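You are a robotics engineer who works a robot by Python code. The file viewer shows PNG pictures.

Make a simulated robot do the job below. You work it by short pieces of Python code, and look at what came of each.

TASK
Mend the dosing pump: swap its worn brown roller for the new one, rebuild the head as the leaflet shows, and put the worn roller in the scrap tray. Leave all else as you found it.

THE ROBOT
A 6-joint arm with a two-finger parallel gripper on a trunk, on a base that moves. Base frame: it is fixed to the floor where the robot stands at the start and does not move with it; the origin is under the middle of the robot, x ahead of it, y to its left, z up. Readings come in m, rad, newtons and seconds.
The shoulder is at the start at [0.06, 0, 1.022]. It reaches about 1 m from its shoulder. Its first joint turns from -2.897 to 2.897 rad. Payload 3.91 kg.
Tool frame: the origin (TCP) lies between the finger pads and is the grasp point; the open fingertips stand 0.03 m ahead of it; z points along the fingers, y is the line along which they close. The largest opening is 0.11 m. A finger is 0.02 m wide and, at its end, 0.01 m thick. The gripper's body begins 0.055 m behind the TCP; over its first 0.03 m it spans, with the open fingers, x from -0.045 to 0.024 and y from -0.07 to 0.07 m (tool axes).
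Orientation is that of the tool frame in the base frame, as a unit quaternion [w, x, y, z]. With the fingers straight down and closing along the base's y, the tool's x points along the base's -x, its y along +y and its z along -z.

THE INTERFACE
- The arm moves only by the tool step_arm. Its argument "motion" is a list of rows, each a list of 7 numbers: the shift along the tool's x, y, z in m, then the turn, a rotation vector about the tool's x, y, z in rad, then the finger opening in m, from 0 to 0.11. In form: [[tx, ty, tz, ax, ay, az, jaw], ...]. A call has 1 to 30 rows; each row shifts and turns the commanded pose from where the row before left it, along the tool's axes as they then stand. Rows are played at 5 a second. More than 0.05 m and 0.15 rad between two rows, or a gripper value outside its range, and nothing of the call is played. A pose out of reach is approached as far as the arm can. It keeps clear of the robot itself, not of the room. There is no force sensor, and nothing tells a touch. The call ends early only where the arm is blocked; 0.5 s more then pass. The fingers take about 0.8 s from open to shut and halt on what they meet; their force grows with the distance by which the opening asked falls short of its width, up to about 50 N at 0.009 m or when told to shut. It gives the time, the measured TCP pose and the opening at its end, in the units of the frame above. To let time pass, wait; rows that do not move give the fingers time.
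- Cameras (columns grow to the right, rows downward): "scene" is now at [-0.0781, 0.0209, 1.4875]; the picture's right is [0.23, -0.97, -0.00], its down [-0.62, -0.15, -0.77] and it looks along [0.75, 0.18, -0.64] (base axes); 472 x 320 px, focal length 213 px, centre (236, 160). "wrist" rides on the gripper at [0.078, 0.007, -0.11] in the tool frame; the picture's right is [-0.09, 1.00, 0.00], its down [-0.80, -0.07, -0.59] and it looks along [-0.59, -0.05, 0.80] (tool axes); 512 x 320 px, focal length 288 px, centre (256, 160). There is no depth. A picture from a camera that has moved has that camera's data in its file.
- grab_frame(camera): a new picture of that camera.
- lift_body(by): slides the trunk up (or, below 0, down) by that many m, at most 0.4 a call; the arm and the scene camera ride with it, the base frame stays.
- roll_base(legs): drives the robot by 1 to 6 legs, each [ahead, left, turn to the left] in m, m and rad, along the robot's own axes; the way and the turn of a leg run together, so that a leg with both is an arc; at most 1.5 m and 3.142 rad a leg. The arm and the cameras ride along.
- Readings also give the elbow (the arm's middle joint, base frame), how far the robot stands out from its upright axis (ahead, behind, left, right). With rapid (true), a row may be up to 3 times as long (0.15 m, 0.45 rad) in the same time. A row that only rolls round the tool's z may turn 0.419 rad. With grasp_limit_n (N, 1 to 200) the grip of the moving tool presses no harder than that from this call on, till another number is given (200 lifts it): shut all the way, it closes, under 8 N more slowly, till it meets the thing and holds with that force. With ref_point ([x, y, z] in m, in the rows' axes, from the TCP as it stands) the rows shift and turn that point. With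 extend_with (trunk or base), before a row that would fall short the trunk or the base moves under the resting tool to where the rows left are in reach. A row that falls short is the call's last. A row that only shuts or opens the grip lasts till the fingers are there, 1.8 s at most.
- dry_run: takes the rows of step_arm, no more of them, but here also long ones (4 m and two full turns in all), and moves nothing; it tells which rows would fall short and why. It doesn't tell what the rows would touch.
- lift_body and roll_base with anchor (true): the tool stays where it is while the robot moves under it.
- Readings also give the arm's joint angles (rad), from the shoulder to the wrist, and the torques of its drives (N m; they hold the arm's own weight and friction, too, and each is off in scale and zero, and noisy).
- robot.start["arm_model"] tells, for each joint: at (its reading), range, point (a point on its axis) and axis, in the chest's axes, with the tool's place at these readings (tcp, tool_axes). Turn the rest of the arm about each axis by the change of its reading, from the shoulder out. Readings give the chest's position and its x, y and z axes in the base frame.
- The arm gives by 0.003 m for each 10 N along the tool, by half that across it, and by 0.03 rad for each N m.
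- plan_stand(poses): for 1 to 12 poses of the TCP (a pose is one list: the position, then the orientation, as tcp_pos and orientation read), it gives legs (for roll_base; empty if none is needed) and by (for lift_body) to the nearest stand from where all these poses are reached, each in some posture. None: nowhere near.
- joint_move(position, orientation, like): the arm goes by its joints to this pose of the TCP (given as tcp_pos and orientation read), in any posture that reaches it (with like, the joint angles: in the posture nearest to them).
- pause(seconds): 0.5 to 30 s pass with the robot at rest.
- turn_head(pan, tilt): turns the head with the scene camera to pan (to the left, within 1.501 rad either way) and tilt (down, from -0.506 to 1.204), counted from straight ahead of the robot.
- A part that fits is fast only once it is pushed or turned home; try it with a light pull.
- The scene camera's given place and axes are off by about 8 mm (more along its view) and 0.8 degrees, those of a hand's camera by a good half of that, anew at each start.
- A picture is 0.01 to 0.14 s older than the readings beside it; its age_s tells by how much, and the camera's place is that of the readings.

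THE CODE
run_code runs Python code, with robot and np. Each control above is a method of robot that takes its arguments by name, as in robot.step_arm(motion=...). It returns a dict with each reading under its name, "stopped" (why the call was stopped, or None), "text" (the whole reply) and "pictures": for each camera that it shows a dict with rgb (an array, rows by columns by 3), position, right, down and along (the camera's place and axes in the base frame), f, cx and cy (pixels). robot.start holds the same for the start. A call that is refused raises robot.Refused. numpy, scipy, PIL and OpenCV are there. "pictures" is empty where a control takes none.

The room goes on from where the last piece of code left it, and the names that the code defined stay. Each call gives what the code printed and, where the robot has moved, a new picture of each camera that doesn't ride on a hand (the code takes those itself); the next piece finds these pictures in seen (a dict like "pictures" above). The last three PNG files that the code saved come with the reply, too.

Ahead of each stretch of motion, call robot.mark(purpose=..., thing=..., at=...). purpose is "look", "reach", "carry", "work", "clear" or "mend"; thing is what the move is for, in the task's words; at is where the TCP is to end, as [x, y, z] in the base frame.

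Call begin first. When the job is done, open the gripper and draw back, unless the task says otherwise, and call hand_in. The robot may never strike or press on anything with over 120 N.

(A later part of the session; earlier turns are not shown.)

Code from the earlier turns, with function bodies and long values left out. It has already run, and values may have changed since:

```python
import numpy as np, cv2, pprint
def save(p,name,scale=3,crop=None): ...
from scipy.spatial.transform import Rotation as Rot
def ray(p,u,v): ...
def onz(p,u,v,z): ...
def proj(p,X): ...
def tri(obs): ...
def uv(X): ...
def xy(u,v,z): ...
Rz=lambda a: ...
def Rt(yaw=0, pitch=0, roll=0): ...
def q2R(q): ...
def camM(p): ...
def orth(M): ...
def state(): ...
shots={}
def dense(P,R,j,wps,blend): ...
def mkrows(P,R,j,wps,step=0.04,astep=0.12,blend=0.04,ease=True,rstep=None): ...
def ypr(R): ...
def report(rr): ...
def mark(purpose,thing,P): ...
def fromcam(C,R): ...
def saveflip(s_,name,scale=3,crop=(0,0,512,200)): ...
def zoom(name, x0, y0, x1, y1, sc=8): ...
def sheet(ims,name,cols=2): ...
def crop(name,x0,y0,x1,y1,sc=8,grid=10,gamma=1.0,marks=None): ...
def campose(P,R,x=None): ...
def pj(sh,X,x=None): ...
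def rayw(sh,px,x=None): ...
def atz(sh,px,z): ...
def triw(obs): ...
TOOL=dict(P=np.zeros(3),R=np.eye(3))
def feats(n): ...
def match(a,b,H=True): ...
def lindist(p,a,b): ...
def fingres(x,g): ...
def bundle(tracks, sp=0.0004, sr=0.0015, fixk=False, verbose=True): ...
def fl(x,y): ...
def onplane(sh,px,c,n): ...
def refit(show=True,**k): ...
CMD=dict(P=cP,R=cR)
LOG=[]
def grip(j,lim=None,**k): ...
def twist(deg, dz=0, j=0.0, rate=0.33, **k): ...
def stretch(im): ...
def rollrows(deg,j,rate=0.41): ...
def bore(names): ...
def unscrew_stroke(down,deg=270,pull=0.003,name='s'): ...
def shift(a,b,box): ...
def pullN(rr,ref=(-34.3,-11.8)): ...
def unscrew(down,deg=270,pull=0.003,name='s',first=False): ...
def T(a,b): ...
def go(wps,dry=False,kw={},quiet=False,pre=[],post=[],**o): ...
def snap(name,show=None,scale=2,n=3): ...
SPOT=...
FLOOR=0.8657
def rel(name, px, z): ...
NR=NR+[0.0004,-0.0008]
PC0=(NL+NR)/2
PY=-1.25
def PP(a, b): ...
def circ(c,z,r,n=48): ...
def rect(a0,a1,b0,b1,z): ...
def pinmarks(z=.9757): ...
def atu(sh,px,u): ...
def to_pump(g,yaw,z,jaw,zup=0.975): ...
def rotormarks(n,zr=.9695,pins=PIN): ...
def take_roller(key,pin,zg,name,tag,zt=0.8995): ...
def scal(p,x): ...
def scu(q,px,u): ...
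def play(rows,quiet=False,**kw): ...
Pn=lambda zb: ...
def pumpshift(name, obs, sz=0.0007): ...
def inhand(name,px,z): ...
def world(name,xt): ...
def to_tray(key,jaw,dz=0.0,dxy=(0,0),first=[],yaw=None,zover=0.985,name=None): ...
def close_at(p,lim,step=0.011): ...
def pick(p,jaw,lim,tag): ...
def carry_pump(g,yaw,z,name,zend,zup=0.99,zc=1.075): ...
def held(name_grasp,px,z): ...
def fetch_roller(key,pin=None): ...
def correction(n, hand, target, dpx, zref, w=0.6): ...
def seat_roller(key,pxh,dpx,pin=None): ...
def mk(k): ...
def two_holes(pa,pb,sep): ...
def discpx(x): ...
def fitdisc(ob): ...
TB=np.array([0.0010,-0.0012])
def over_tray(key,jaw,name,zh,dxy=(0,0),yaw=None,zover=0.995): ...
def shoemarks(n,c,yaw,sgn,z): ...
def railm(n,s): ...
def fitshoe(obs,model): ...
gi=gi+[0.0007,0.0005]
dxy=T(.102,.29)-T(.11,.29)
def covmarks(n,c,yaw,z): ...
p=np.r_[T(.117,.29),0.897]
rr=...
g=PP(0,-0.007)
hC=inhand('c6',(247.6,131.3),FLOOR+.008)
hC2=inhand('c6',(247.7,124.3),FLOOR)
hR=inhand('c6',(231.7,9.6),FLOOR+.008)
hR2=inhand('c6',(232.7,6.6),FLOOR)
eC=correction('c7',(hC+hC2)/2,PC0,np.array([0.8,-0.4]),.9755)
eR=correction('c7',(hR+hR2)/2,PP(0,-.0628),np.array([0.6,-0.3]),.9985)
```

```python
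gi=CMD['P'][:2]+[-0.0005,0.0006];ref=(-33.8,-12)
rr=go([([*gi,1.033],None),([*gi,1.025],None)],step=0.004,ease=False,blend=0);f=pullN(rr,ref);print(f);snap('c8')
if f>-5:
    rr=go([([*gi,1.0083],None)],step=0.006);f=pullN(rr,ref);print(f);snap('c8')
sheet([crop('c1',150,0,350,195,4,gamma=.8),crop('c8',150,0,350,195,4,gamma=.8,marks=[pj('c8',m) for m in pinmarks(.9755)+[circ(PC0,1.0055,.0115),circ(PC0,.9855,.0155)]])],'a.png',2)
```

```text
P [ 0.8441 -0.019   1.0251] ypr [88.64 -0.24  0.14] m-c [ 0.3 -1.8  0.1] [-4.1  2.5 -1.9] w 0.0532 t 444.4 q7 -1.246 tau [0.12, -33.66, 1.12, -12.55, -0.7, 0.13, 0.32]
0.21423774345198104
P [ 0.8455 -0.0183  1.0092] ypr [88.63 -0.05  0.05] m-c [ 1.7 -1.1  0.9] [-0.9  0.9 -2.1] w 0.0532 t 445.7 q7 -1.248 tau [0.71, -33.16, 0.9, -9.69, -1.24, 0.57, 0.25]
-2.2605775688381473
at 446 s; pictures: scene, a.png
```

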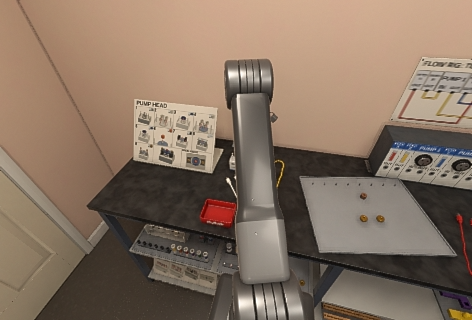

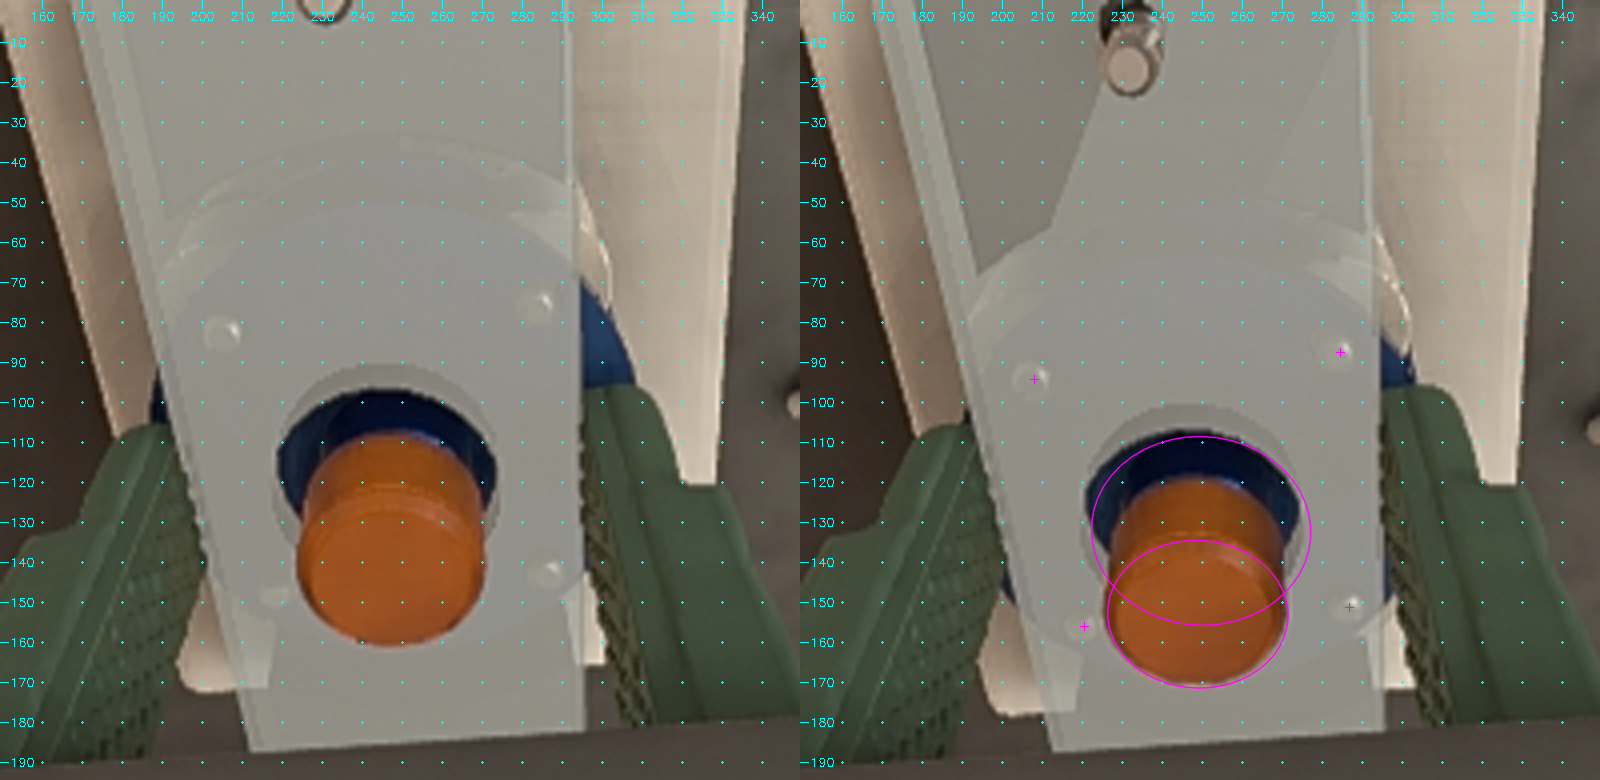

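```python
mark('clear','clear cover',[*gi,1.07]);grip(0.068);snap('c9')
p=over_tray('nutR',0.038,'right brass nut',0.925,yaw=105);snap('r6')
sheet([crop('c9',150,0,350,195,4,gamma=.8),crop('r6',150,0,350,195,4,gamma=.8,marks=[pj('r6',circ(p[:2]+TB,FLOOR+.017,.0125)),pj('r6',circ(SPOT['nutL']+TB,FLOOR+.017,.0125)),pj(TOOL,[0,0,.925-FLOOR-.017])])],'a.png',2)
```

```text
P [ 0.8454 -0.02    1.0096] ypr [88.56 -0.05 -0.04] m-c [ 1.6 -2.8  1.3] [-0.9 -0.6 -3.3] w 0.068 t 446.4 q7 -1.248 tau [0.31, -33.65, 0.35, -11.09, -0.72, -0.01, 0.18]
P [ 0.6306 -0.5389  0.924 ] ypr [104.62  -0.07   0.15] m-c [-0.8 -0.8 -1. ] [-1.8  2.2 -6.6] w 0.0378 t 451.2 q7 -2.445 tau [0.19, -31.36, 0.67, -8.26, -0.66, -0.13, 0.22]
at 451 s; pictures: scene, a.png
```

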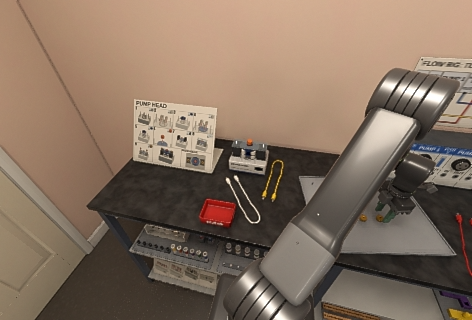

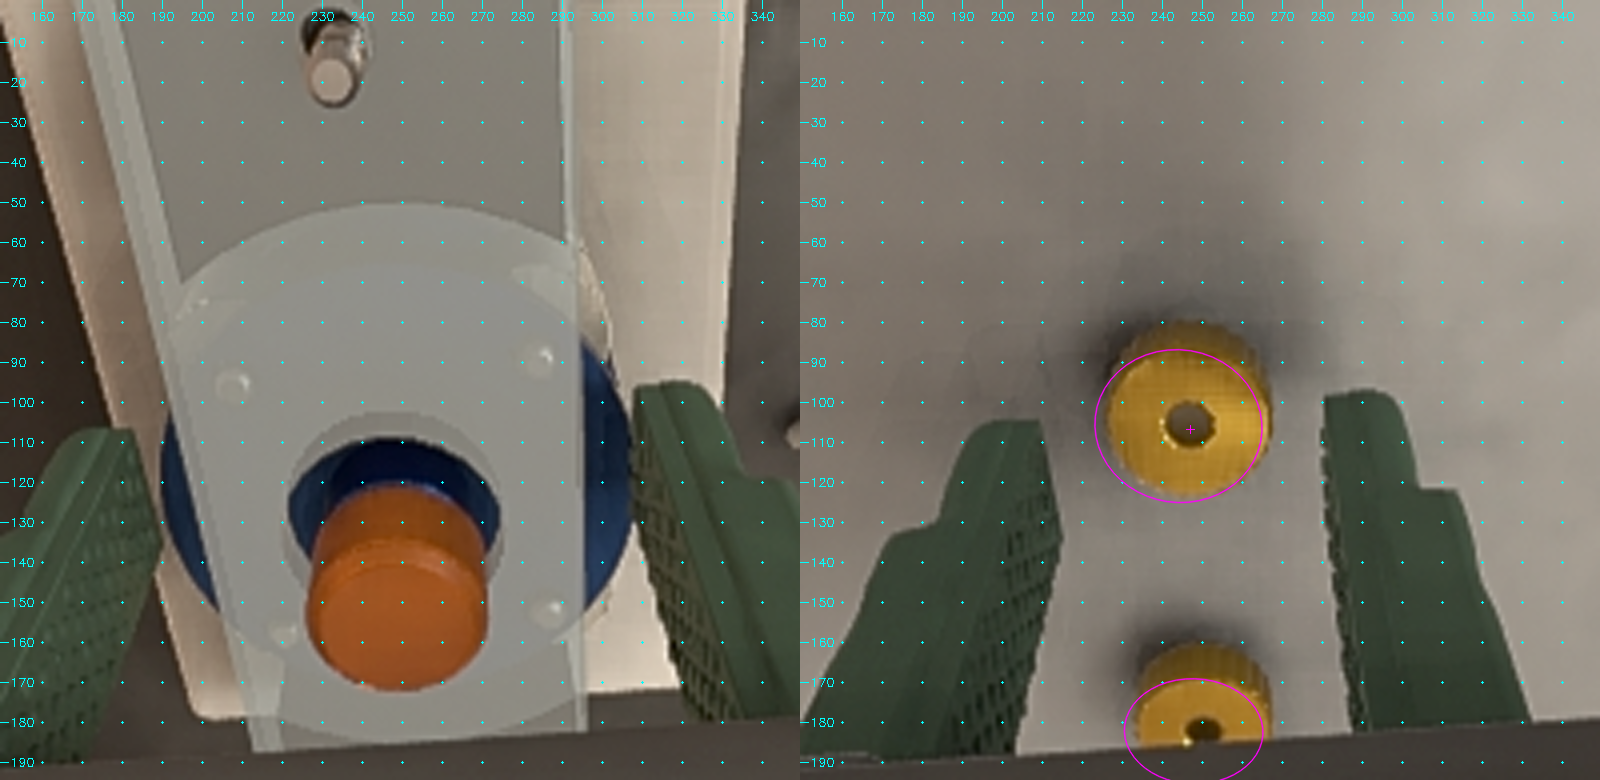

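```python
p[2]=0.9002
rr=pick(p,0.036,30,'r7');assert 0.021<rr['width']<0.027
g=NR.copy();carry_pump(g,178,1.040,'right brass nut',1.02,zup=0.975,zc=1.08);snap('r8',n=5)
def nutmarks(n,s): return [pj(n,m) for m in pinmarks(.9755)+[circ(PP(0,s*.0628),.9855,.0036),circ(PP(0,s*.0628),.9985,.003),rect(-.025,.025,s*.0375,s*.075,.9775)]]
sheet([crop('r7',205,85,287,160,8,gamma=.8,marks=[pj(TOOL,[0,0,.0175])]),crop('r8',150,20,320,165,5,gamma=.8,marks=nutmarks('r8',-1))],'a.png',2)
```

```text
P [ 0.6321 -0.54    0.8989] ypr [104.63  -0.04  -0.11] m-c [ 0.7 -1.9 -1.3] [-0.3 -2.  -6.5] w 0.0247 t 453.0 q7 -2.449 tau [0.17, -30.8, 0.66, -7.65, -0.69, -0.05, 0.19]
P [ 0.8455 -0.0751  1.0389] ypr [178.1    0.28   0.08] m-c [ 2.6 -1.6 -1.1] [-1.2  5.   1.8] w 0.025 t 457.6 q7 -2.894 tau [0.41, -33.56, 0.26, -11.42, -0.78, -0.08, 0.13]
at 458 s; pictures: scene, a.png
```

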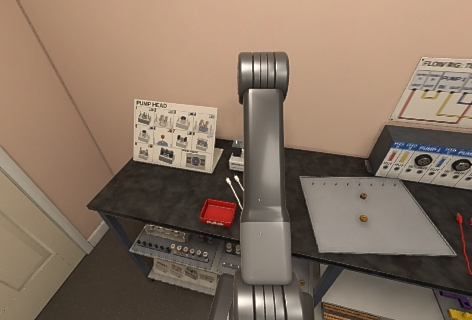

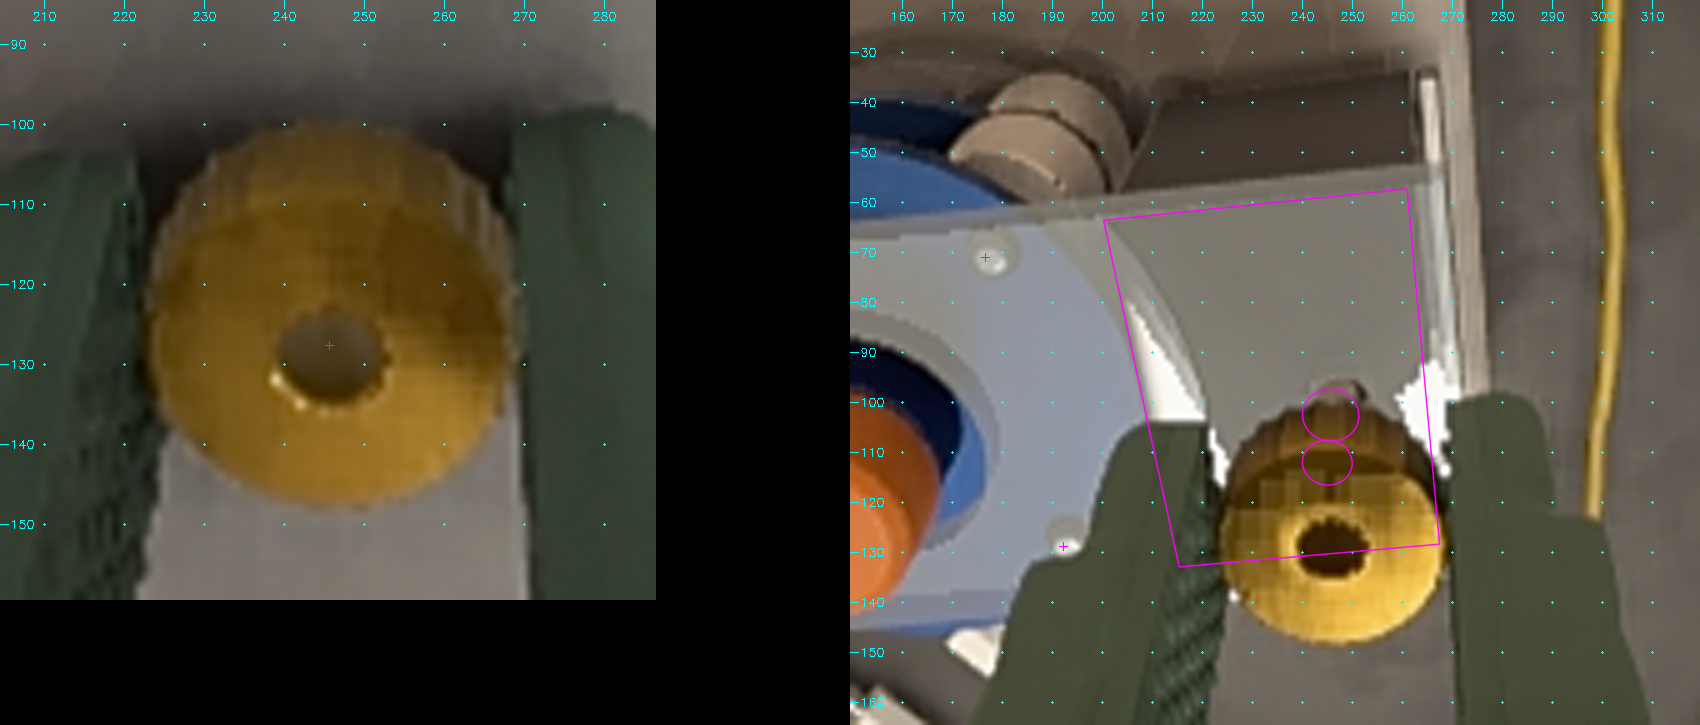

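```python
hand=inhand('r7',(246,129.3),FLOOR+.0168);print(hand)
e=correction('r8',hand,PP(0,-.0628),np.array([0.9,0.1]),.9775,w=.4)
gi=CMD['P'][:2]+e;ref=(-33.4,-11.3)
rr=go([([*gi,1.035],None)],step=0.003,ease=False);snap('r9')
sheet([crop('r9',150,20,320,165,7,gamma=.8,marks=nutmarks('r9',-1))],'a.png',1)
correction('r9',hand,PP(0,-.0628),np.array([0,0.]),.9775);
```

```text
[-0.0004  0.0002  0.0164]
vis [-2.1194  1.1352] cmd [0.082  1.0999] use [-0.7986  1.114 ]
P [ 0.8436 -0.0741  1.0336] ypr [178.06   0.41   0.13] m-c [ 1.6 -1.7 -1.4] [-2.   7.2  1.1] w 0.025 t 458.3 q7 -2.894 tau [0.94, -33.42, 0.77, -12.18, -0.73, -0.06, 0.2]
vis [-0.1158  0.7103] cmd [ 0.8805 -0.0141] use [0.2827 0.4206]
at 458 s; pictures: scene, a.png
```

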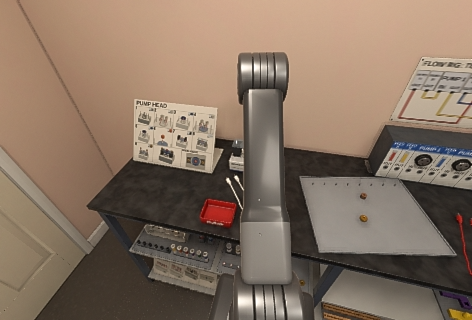

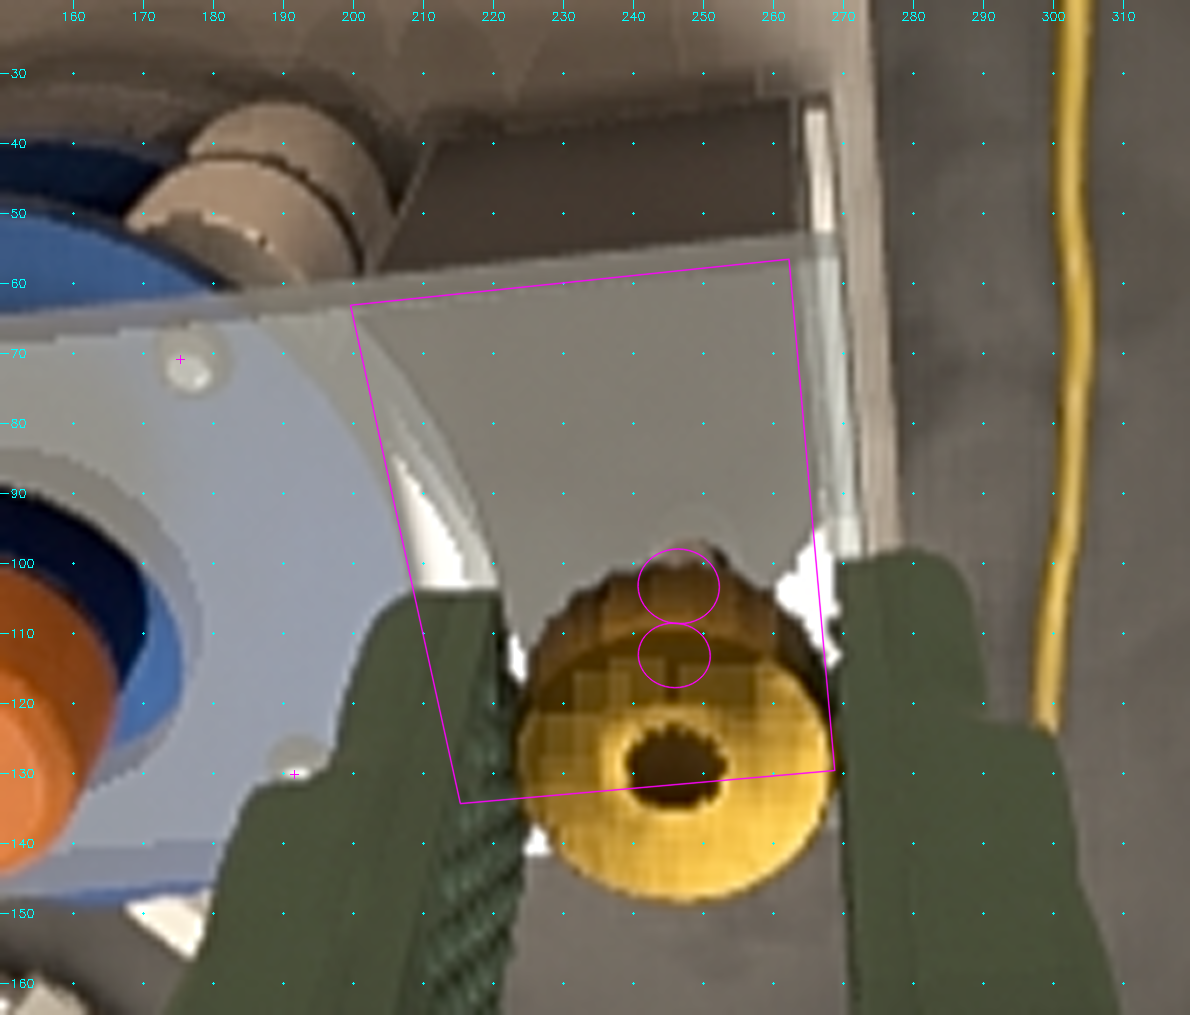

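```python
gi=gi+[0.0002,0]
rr=go([([*gi,1.027],None)],step=0.004,ease=False);f=pullN(rr,ref);print(f);assert f>-5
rr=go([([*gi,1.0205],None)],step=0.004,ease=False);f=pullN(rr,ref);print(f);snap('r10',n=5)
sheet(bore(['r10','r4a'])+[crop(n_,170,20,330,155,4,gamma=.8) for n_ in ('r10','r3b')],'a.png',2)
```

```text
P [ 0.8446 -0.0752  1.0254] ypr [178.06   0.34   0.11] m-c [ 2.4 -2.7 -1.6] [-1.7  6.   1. ] w 0.025 t 459.2 q7 -2.892 tau [0.12, -33.61, 0.57, -11.67, -0.84, -0.13, 0.26]
0.481195433176629
P [ 0.8434 -0.0733  1.0237] ypr [178.04   0.23   0.2 ] m-c [ 1.2 -0.9  3.2] [-3.4  4.1  0.7] w 0.025 t 459.9 q7 -2.892 tau [-0.64, -28.17, 0.91, -9.46, 0.05, -0.22, 0.12]
-7.031229012760239
at 460 s; pictures: scene, a.png
```

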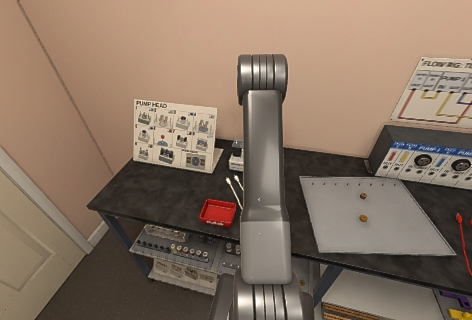

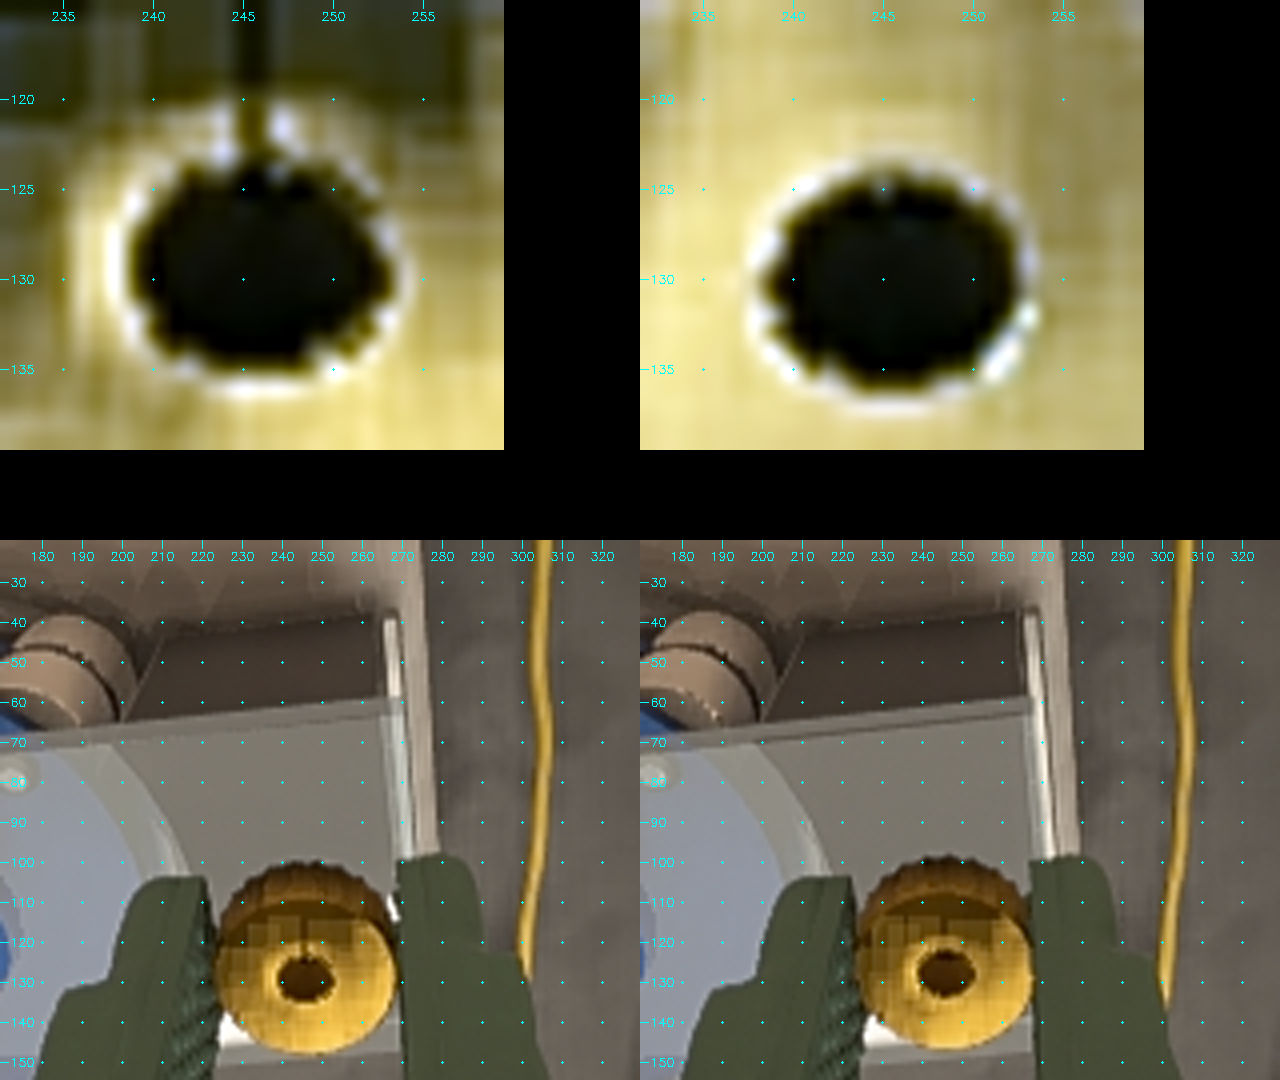

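```python
mark('work','right brass nut',[*gi,1.019])
rr=play(rollrows(-330,0));snap('u1b',n=4);print(pullN(rr,ref))
play([[0,0,-0.0017,0,0,0,0],[0,0,0,0,0,0,0.034]]+rollrows(330,0.034)+[[0,0,0,0,0,0,0]],grasp_limit_n=30);snap('u2a',n=4)
def nutrise(a,b,boxes):
    pump=[shift(a,b,bx) for bx in boxes];nut=shift(a,b,(236,119,256,139));print(a,b,'pump',pump,'nut',nut)
BXR=[(163,68,185,90),(255,52,275,72),(186,30,212,52)]
nutrise('r10','u2a',BXR);nutrise('r1b','u2a',BXR);nutrise('r2b','u2a',BXR);nutrise('r3b','u2a',BXR)
sheet(bore(['r10','u2a'])+[crop(n_,170,20,330,155,4,gamma=.8) for n_ in ('r10','u2a')],'a.png',2)
```

```text
P [ 0.8429 -0.0731  1.0208] ypr [-151.81    0.12   -0.08] m-c [ 0.7 -0.7  0.3] [0.2 2.4 3.4] w 0.025 t 463.5 q7 2.862 tau [0.0, -29.22, 0.54, -10.07, -0.34, -0.27, 0.06]
-5.458025520483545
P [ 0.8423 -0.0743  1.0218] ypr [177.85   0.01  -0.01] m-c [ 0.  -1.9 -0.4] [ 0.2  0.1 -2.6] w 0.0242 t 468.7 q7 -2.889 tau [0.25, -33.03, 0.74, -9.1, -0.53, 0.59, 0.2]
r10 u2a pump [(array([-0.73,  0.8 ]), 0.99), (array([0.14, 0.32]), 0.998), (array([-0.28,  0.68]), 0.993)] nut (array([-0.06,  0.16]), 0.978)
r1b u2a pump [(array([0.13, 0.24]), 0.979), (array([-0.35, -0.77]), 0.975), (array([0.35, 1.13]), 0.982)] nut (array([-0.15,  1.6 ]), 0.981)
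r2b u2a pump [(array([-0.87, -1.21]), 0.98), (array([ 0.11, -1.31]), 0.982), (array([0.35, 0.01]), 0.984)] nut (array([-0.31,  0.75]), 0.974)
r3b u2a pump [(array([-0.87,  0.92]), 0.98), (array([-0.26,  0.55]), 0.978), (array([-0.07,  1.62]), 0.986)] nut (array([-0.22,  1.53]), 0.978)
at 469 s; pictures: scene, a.png
```

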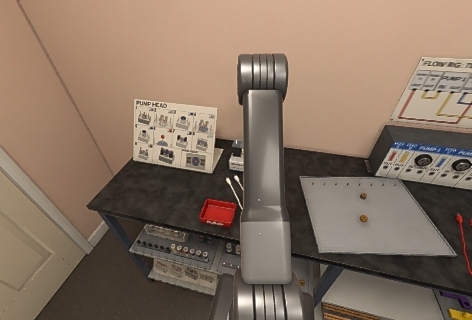

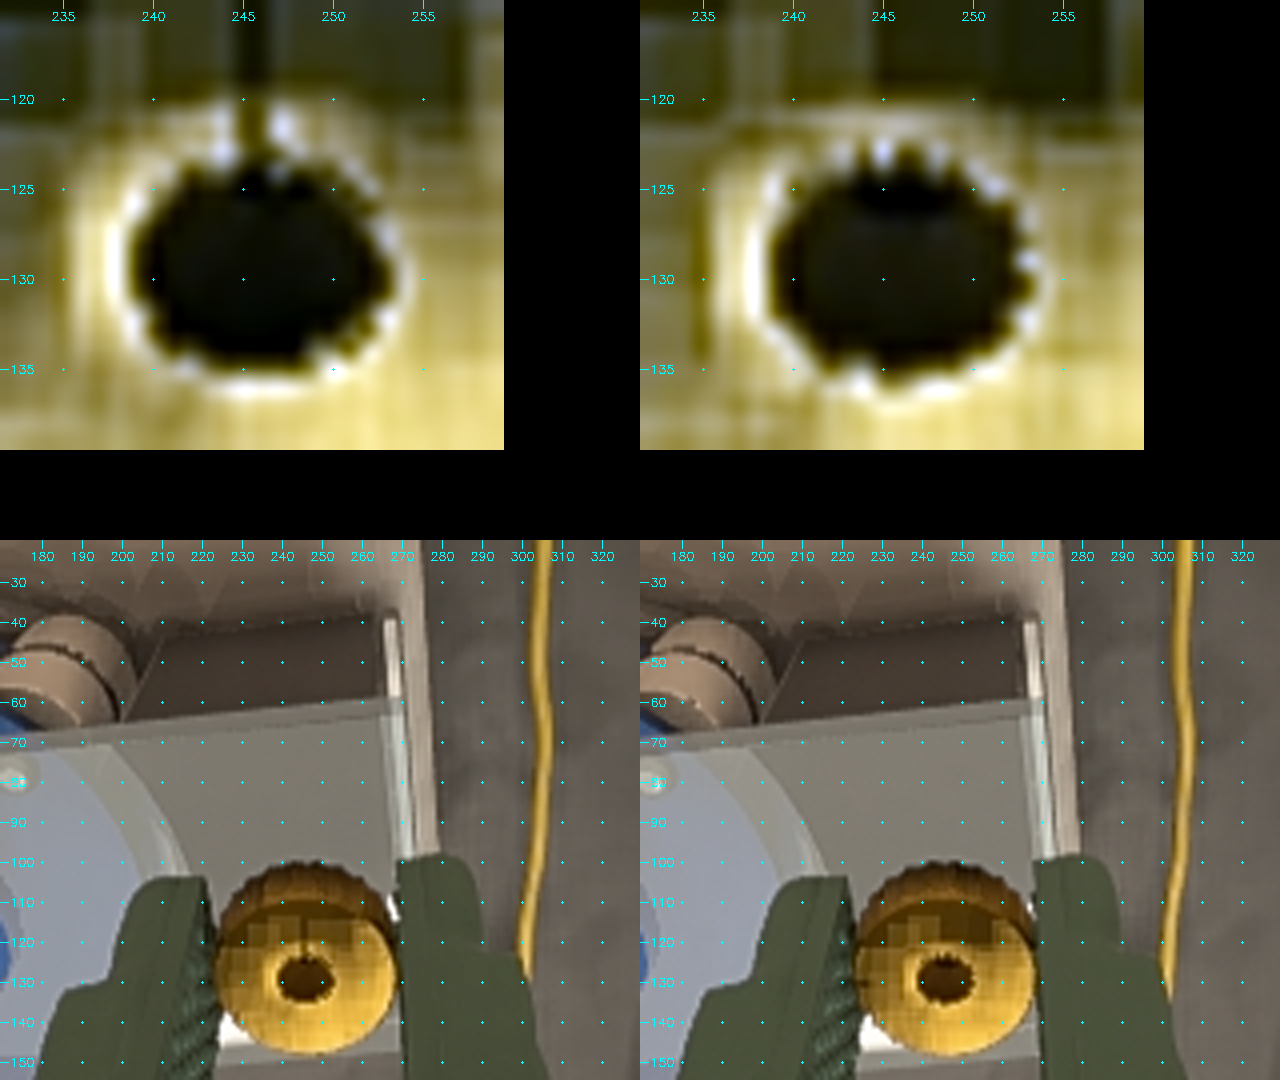

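```python
def lag():
    return np.degrees(Rot.from_matrix(LOG[-1][1]@CMD['R'].T).as_rotvec()[2])
def rewind(deg,lim=30):
    return play([[0,0,0,0,0,0,0.034]]+rollrows(deg,0.034)+[[0,0,0,0,0,0,0]],grasp_limit_n=lim,quiet=True)
def screw(deg,push=0.001):
    return play(([[0,0,push,0,0,0,0]] if push else [])+rollrows(-deg,0))
screw(330,0.0012);snap('u2b',n=4);print('lag',lag())
rewind(330);snap('u3a',n=4)
screw(330,0.0009);snap('u3b',n=4);print('lag',lag())
sheet(bore(['u3a','u2b','u3b','r1a','r2a','r3a']),'a.png',3)
```

```text
P [ 0.8419 -0.0738  1.0206] ypr [-152.28    0.32   -0.08] m-c [-0.4 -1.4 -0.4] [-1.3  5.7 -5. ] w 0.0234 t 472.5 q7 2.873 tau [0.4, -34.33, 0.35, -13.26, -0.65, -1.16, 0.23]
lag -0.2841523850223136
P [ 0.8421 -0.0751  1.0204] ypr [-152.2    0.4   -0.1] m-c [-0.1 -2.7  0.3] [-1.8  6.9 -3.5] w 0.0235 t 481.4 q7 2.873 tau [-0.39, -33.66, 0.47, -11.92, -0.77, -1.13, 0.22]
lag -0.2013510162749621
at 481 s; pictures: scene, a.png
```

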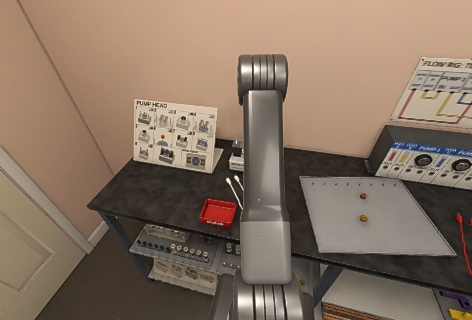

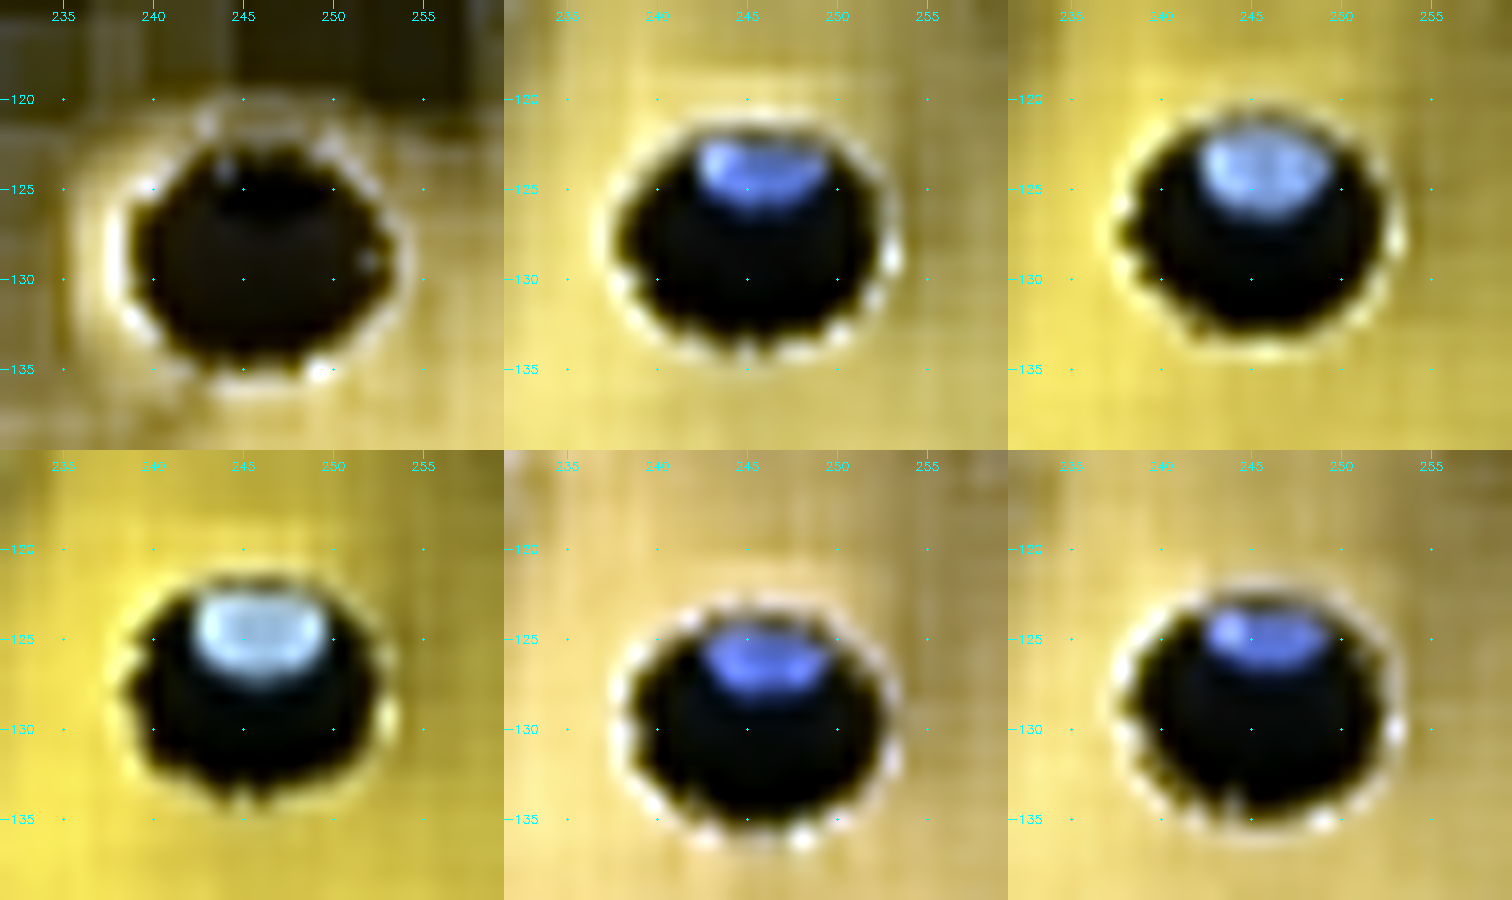

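```python
print(list(shots.keys())[-30:])
snap('u4')
sheet(bore(['r1a','u3b','u4']),'a.png',3)
sheet([crop('r1a',0,0,512,320,1,grid=0),crop('u4',0,0,512,320,1,grid=0)],'b.png',2)
for k in ['r1a','u3b','u4']: print(k,shots[k]['P'],ypr(shots[k]['R']))
```

```text
['e11', 'e12', 'e13', 'd5', 'd6', 'd7', 'd8', 'd9', 'd10', 'b5', 'b6', 'b7', 'b8', 'b9', 'b10', 'c5', 'c6', 'c7', 'c8', 'c9', 'r6', 'r7', 'r8', 'r9', 'r10', 'u1b', 'u2a', 'u2b', 'u3a', 'u3b']
r1a [ 0.8418 -0.0735  1.021 ] [-151.9642    0.1001   -0.0644]
u3b [ 0.8421 -0.0751  1.0204] [-152.201     0.3997   -0.0955]
u4 [ 0.8421 -0.0751  1.0204] [-152.201     0.3997   -0.0955]
at 481 s; pictures: a.png, b.png
```

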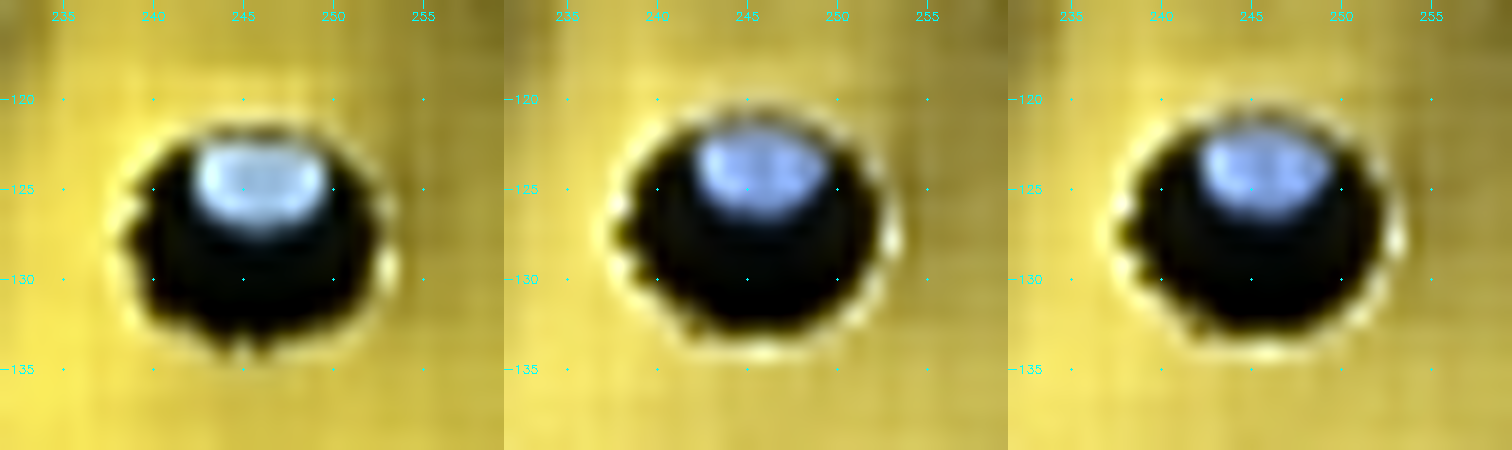

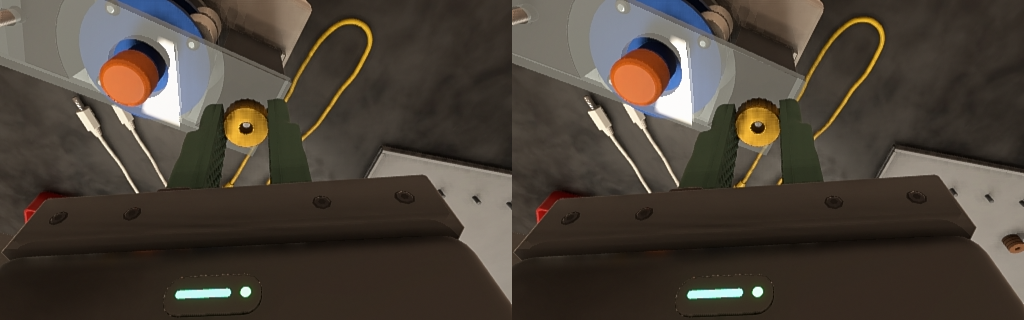

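```python
mark('work','right brass nut',CMD['P'])
rr=rewind(300,lim=25)
print(rr['joint torques'],lag(),rr['width'])
snap('u5a')
rr=screw(75,push=0.0003)
print(rr['joint torques'],lag(),pullN(rr,(-33.4,-11.3)))
snap('u5b')
sheet(bore(['r1a','u5a','u5b']),'a.png',3)
sheet([crop('u5a',200,80,300,170,8,grid=0),crop('u5b',200,80,300,170,8,grid=0)],'b.png',2)
```

```text
[-0.04, -33.93, 0.85, -10.72, -0.78, -0.47, 0.28] -0.027159400340644204 0.0249
P [ 0.842  -0.0737  1.0186] ypr [72.86  0.06 -0.03] m-c [-0.2 -1.3 -1.2] [ 0.9 -0.8 -2.5] w 0.0249 t 487.5 q7 -1.058 tau [0.13, -33.07, 0.31, -12.15, -0.55, -0.18, 0.25]
[0.13, -33.07, 0.31, -12.15, -0.55, -0.18, 0.25] -0.1417714885710706 0.2051712558764288
at 487 s; pictures: scene, a.png, b.png
```

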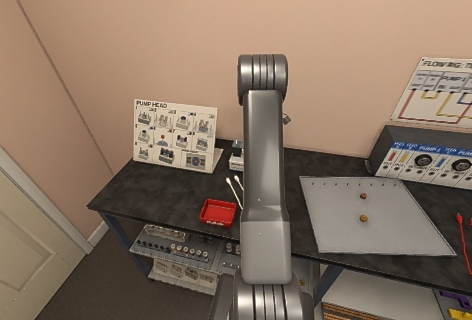

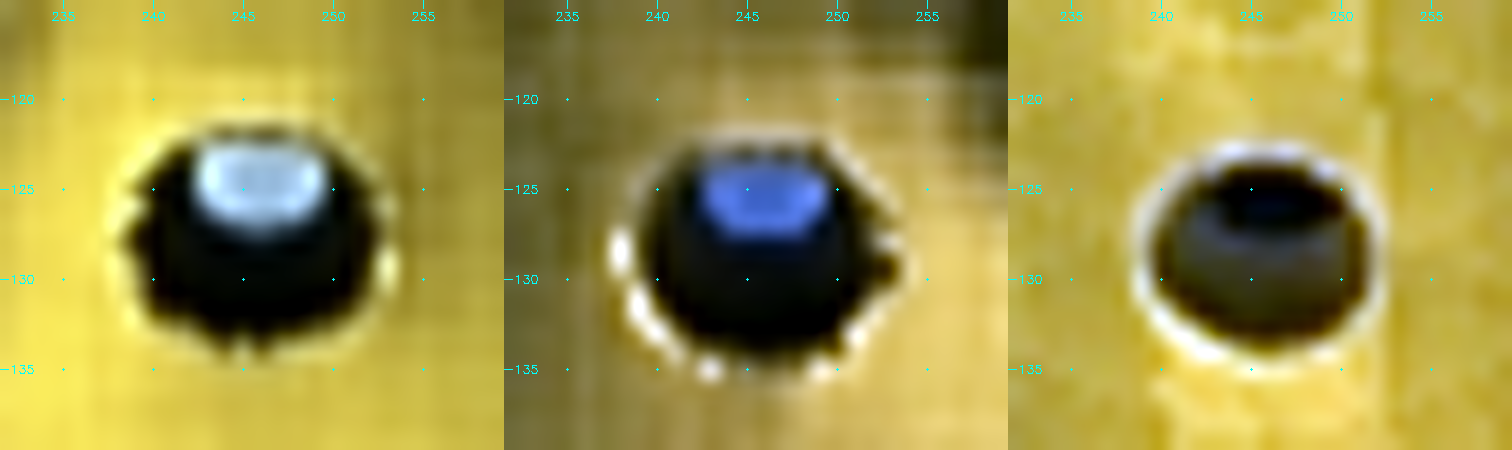

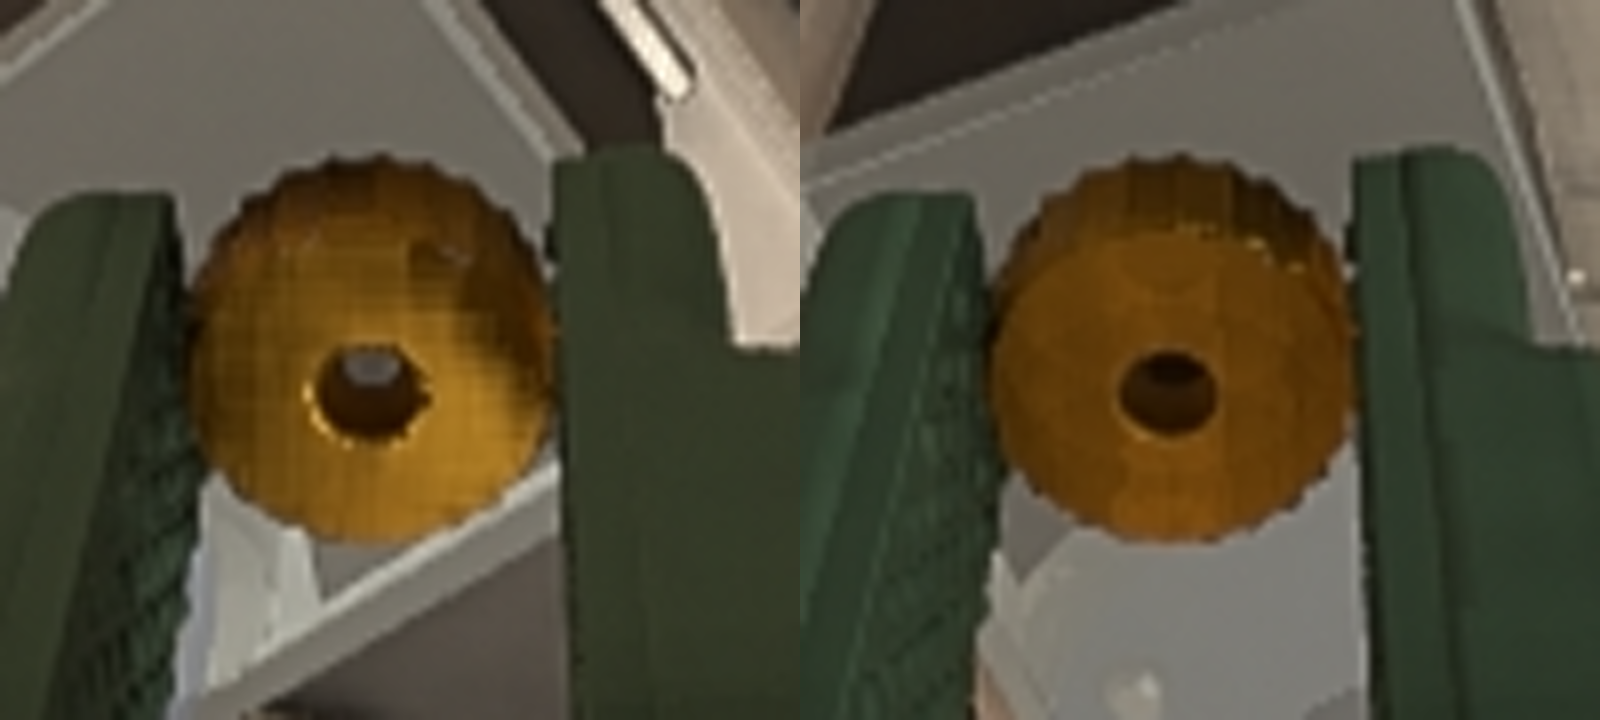

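```python
rr=screw(60,push=0)
print(rr['joint torques'],lag(),pullN(rr,(-33.4,-11.3)))
snap('u5c')
sheet(bore(['r1a','u5b','u5c']),'a.png',3)
sheet([crop('u5b',200,80,300,170,8,grid=0),crop('u5c',200,80,300,170,8,grid=0)],'b.png',2)
```

```text
P [ 0.8419 -0.0737  1.0185] ypr [13.09  0.14 -0.01] m-c [-0.3 -1.3 -1.3] [ 0.5 -2.3  1.5] w 0.0249 t 488.6 q7 -0.014 tau [0.35, -33.58, 0.21, -11.53, -0.57, -0.28, 0.37]
[0.35, -33.58, 0.21, -11.53, -0.57, -0.28, 0.37] 0.08647262947967196 0.3539288112827389
at 489 s; pictures: scene, a.png, b.png
```

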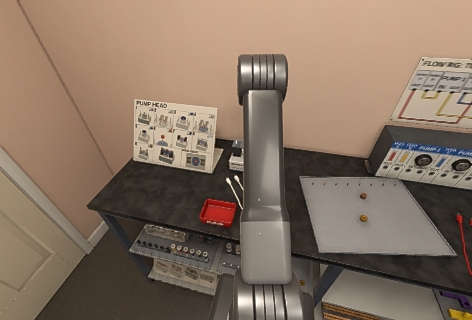

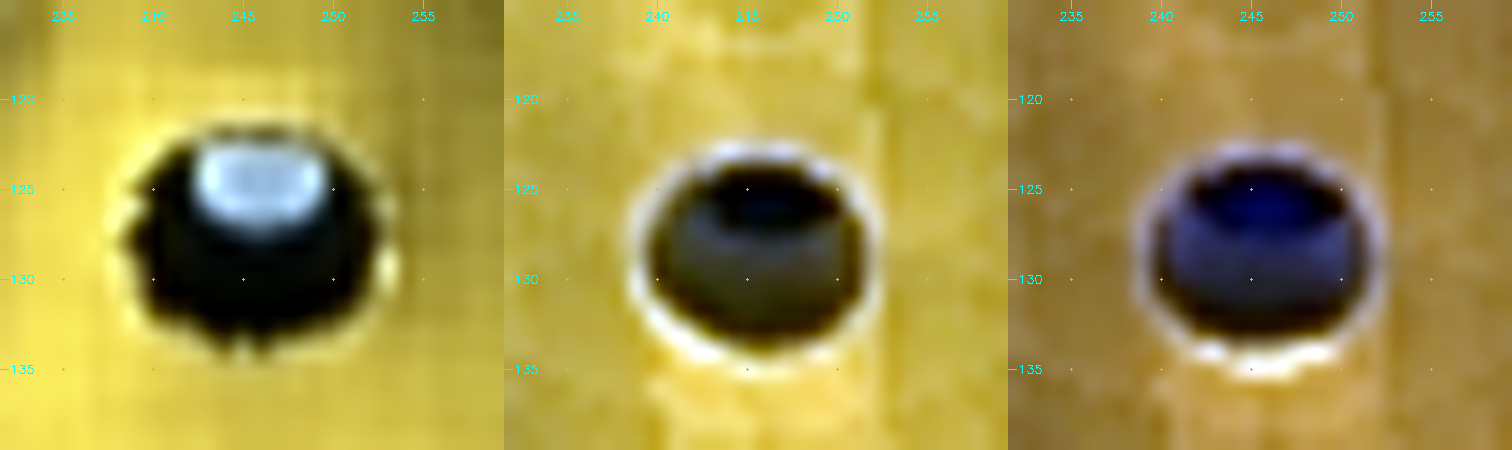

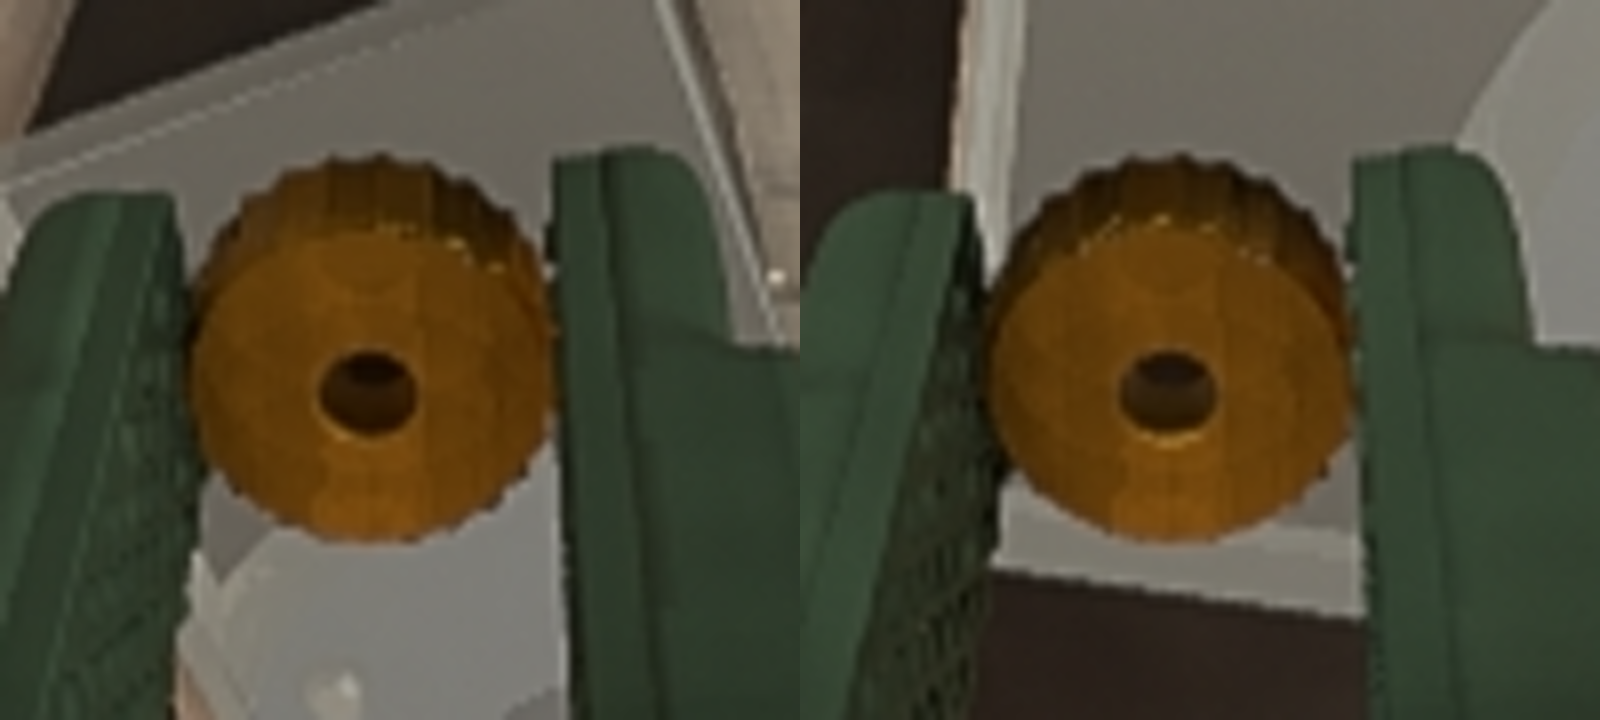

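```python
rr=screw(52,push=0)
print(rr['joint torques'],lag(),pullN(rr,(-33.4,-11.3)))
snap('u5d')
sheet(bore(['r1a','u5c','u5d']),'a.png',3)
sheet([crop('u5c',200,80,300,170,8,grid=0),crop('u5d',200,80,300,170,8,grid=0)],'b.png',2)
```

```text
P [ 0.8425 -0.0741  1.0186] ypr [-39.2    0.14  -0.24] m-c [ 0.3 -1.6 -1.2] [-4.7  0.7 -3.5] w 0.0238 t 490.1 q7 0.899 tau [-0.61, -33.29, 0.13, -11.24, -0.65, 0.0, 0.07]
[-0.61, -33.29, 0.13, -11.24, -0.65, 0.0, 0.07] -0.2024543507783629 -0.16218938885157794
at 490 s; pictures: scene, a.png, b.png
```

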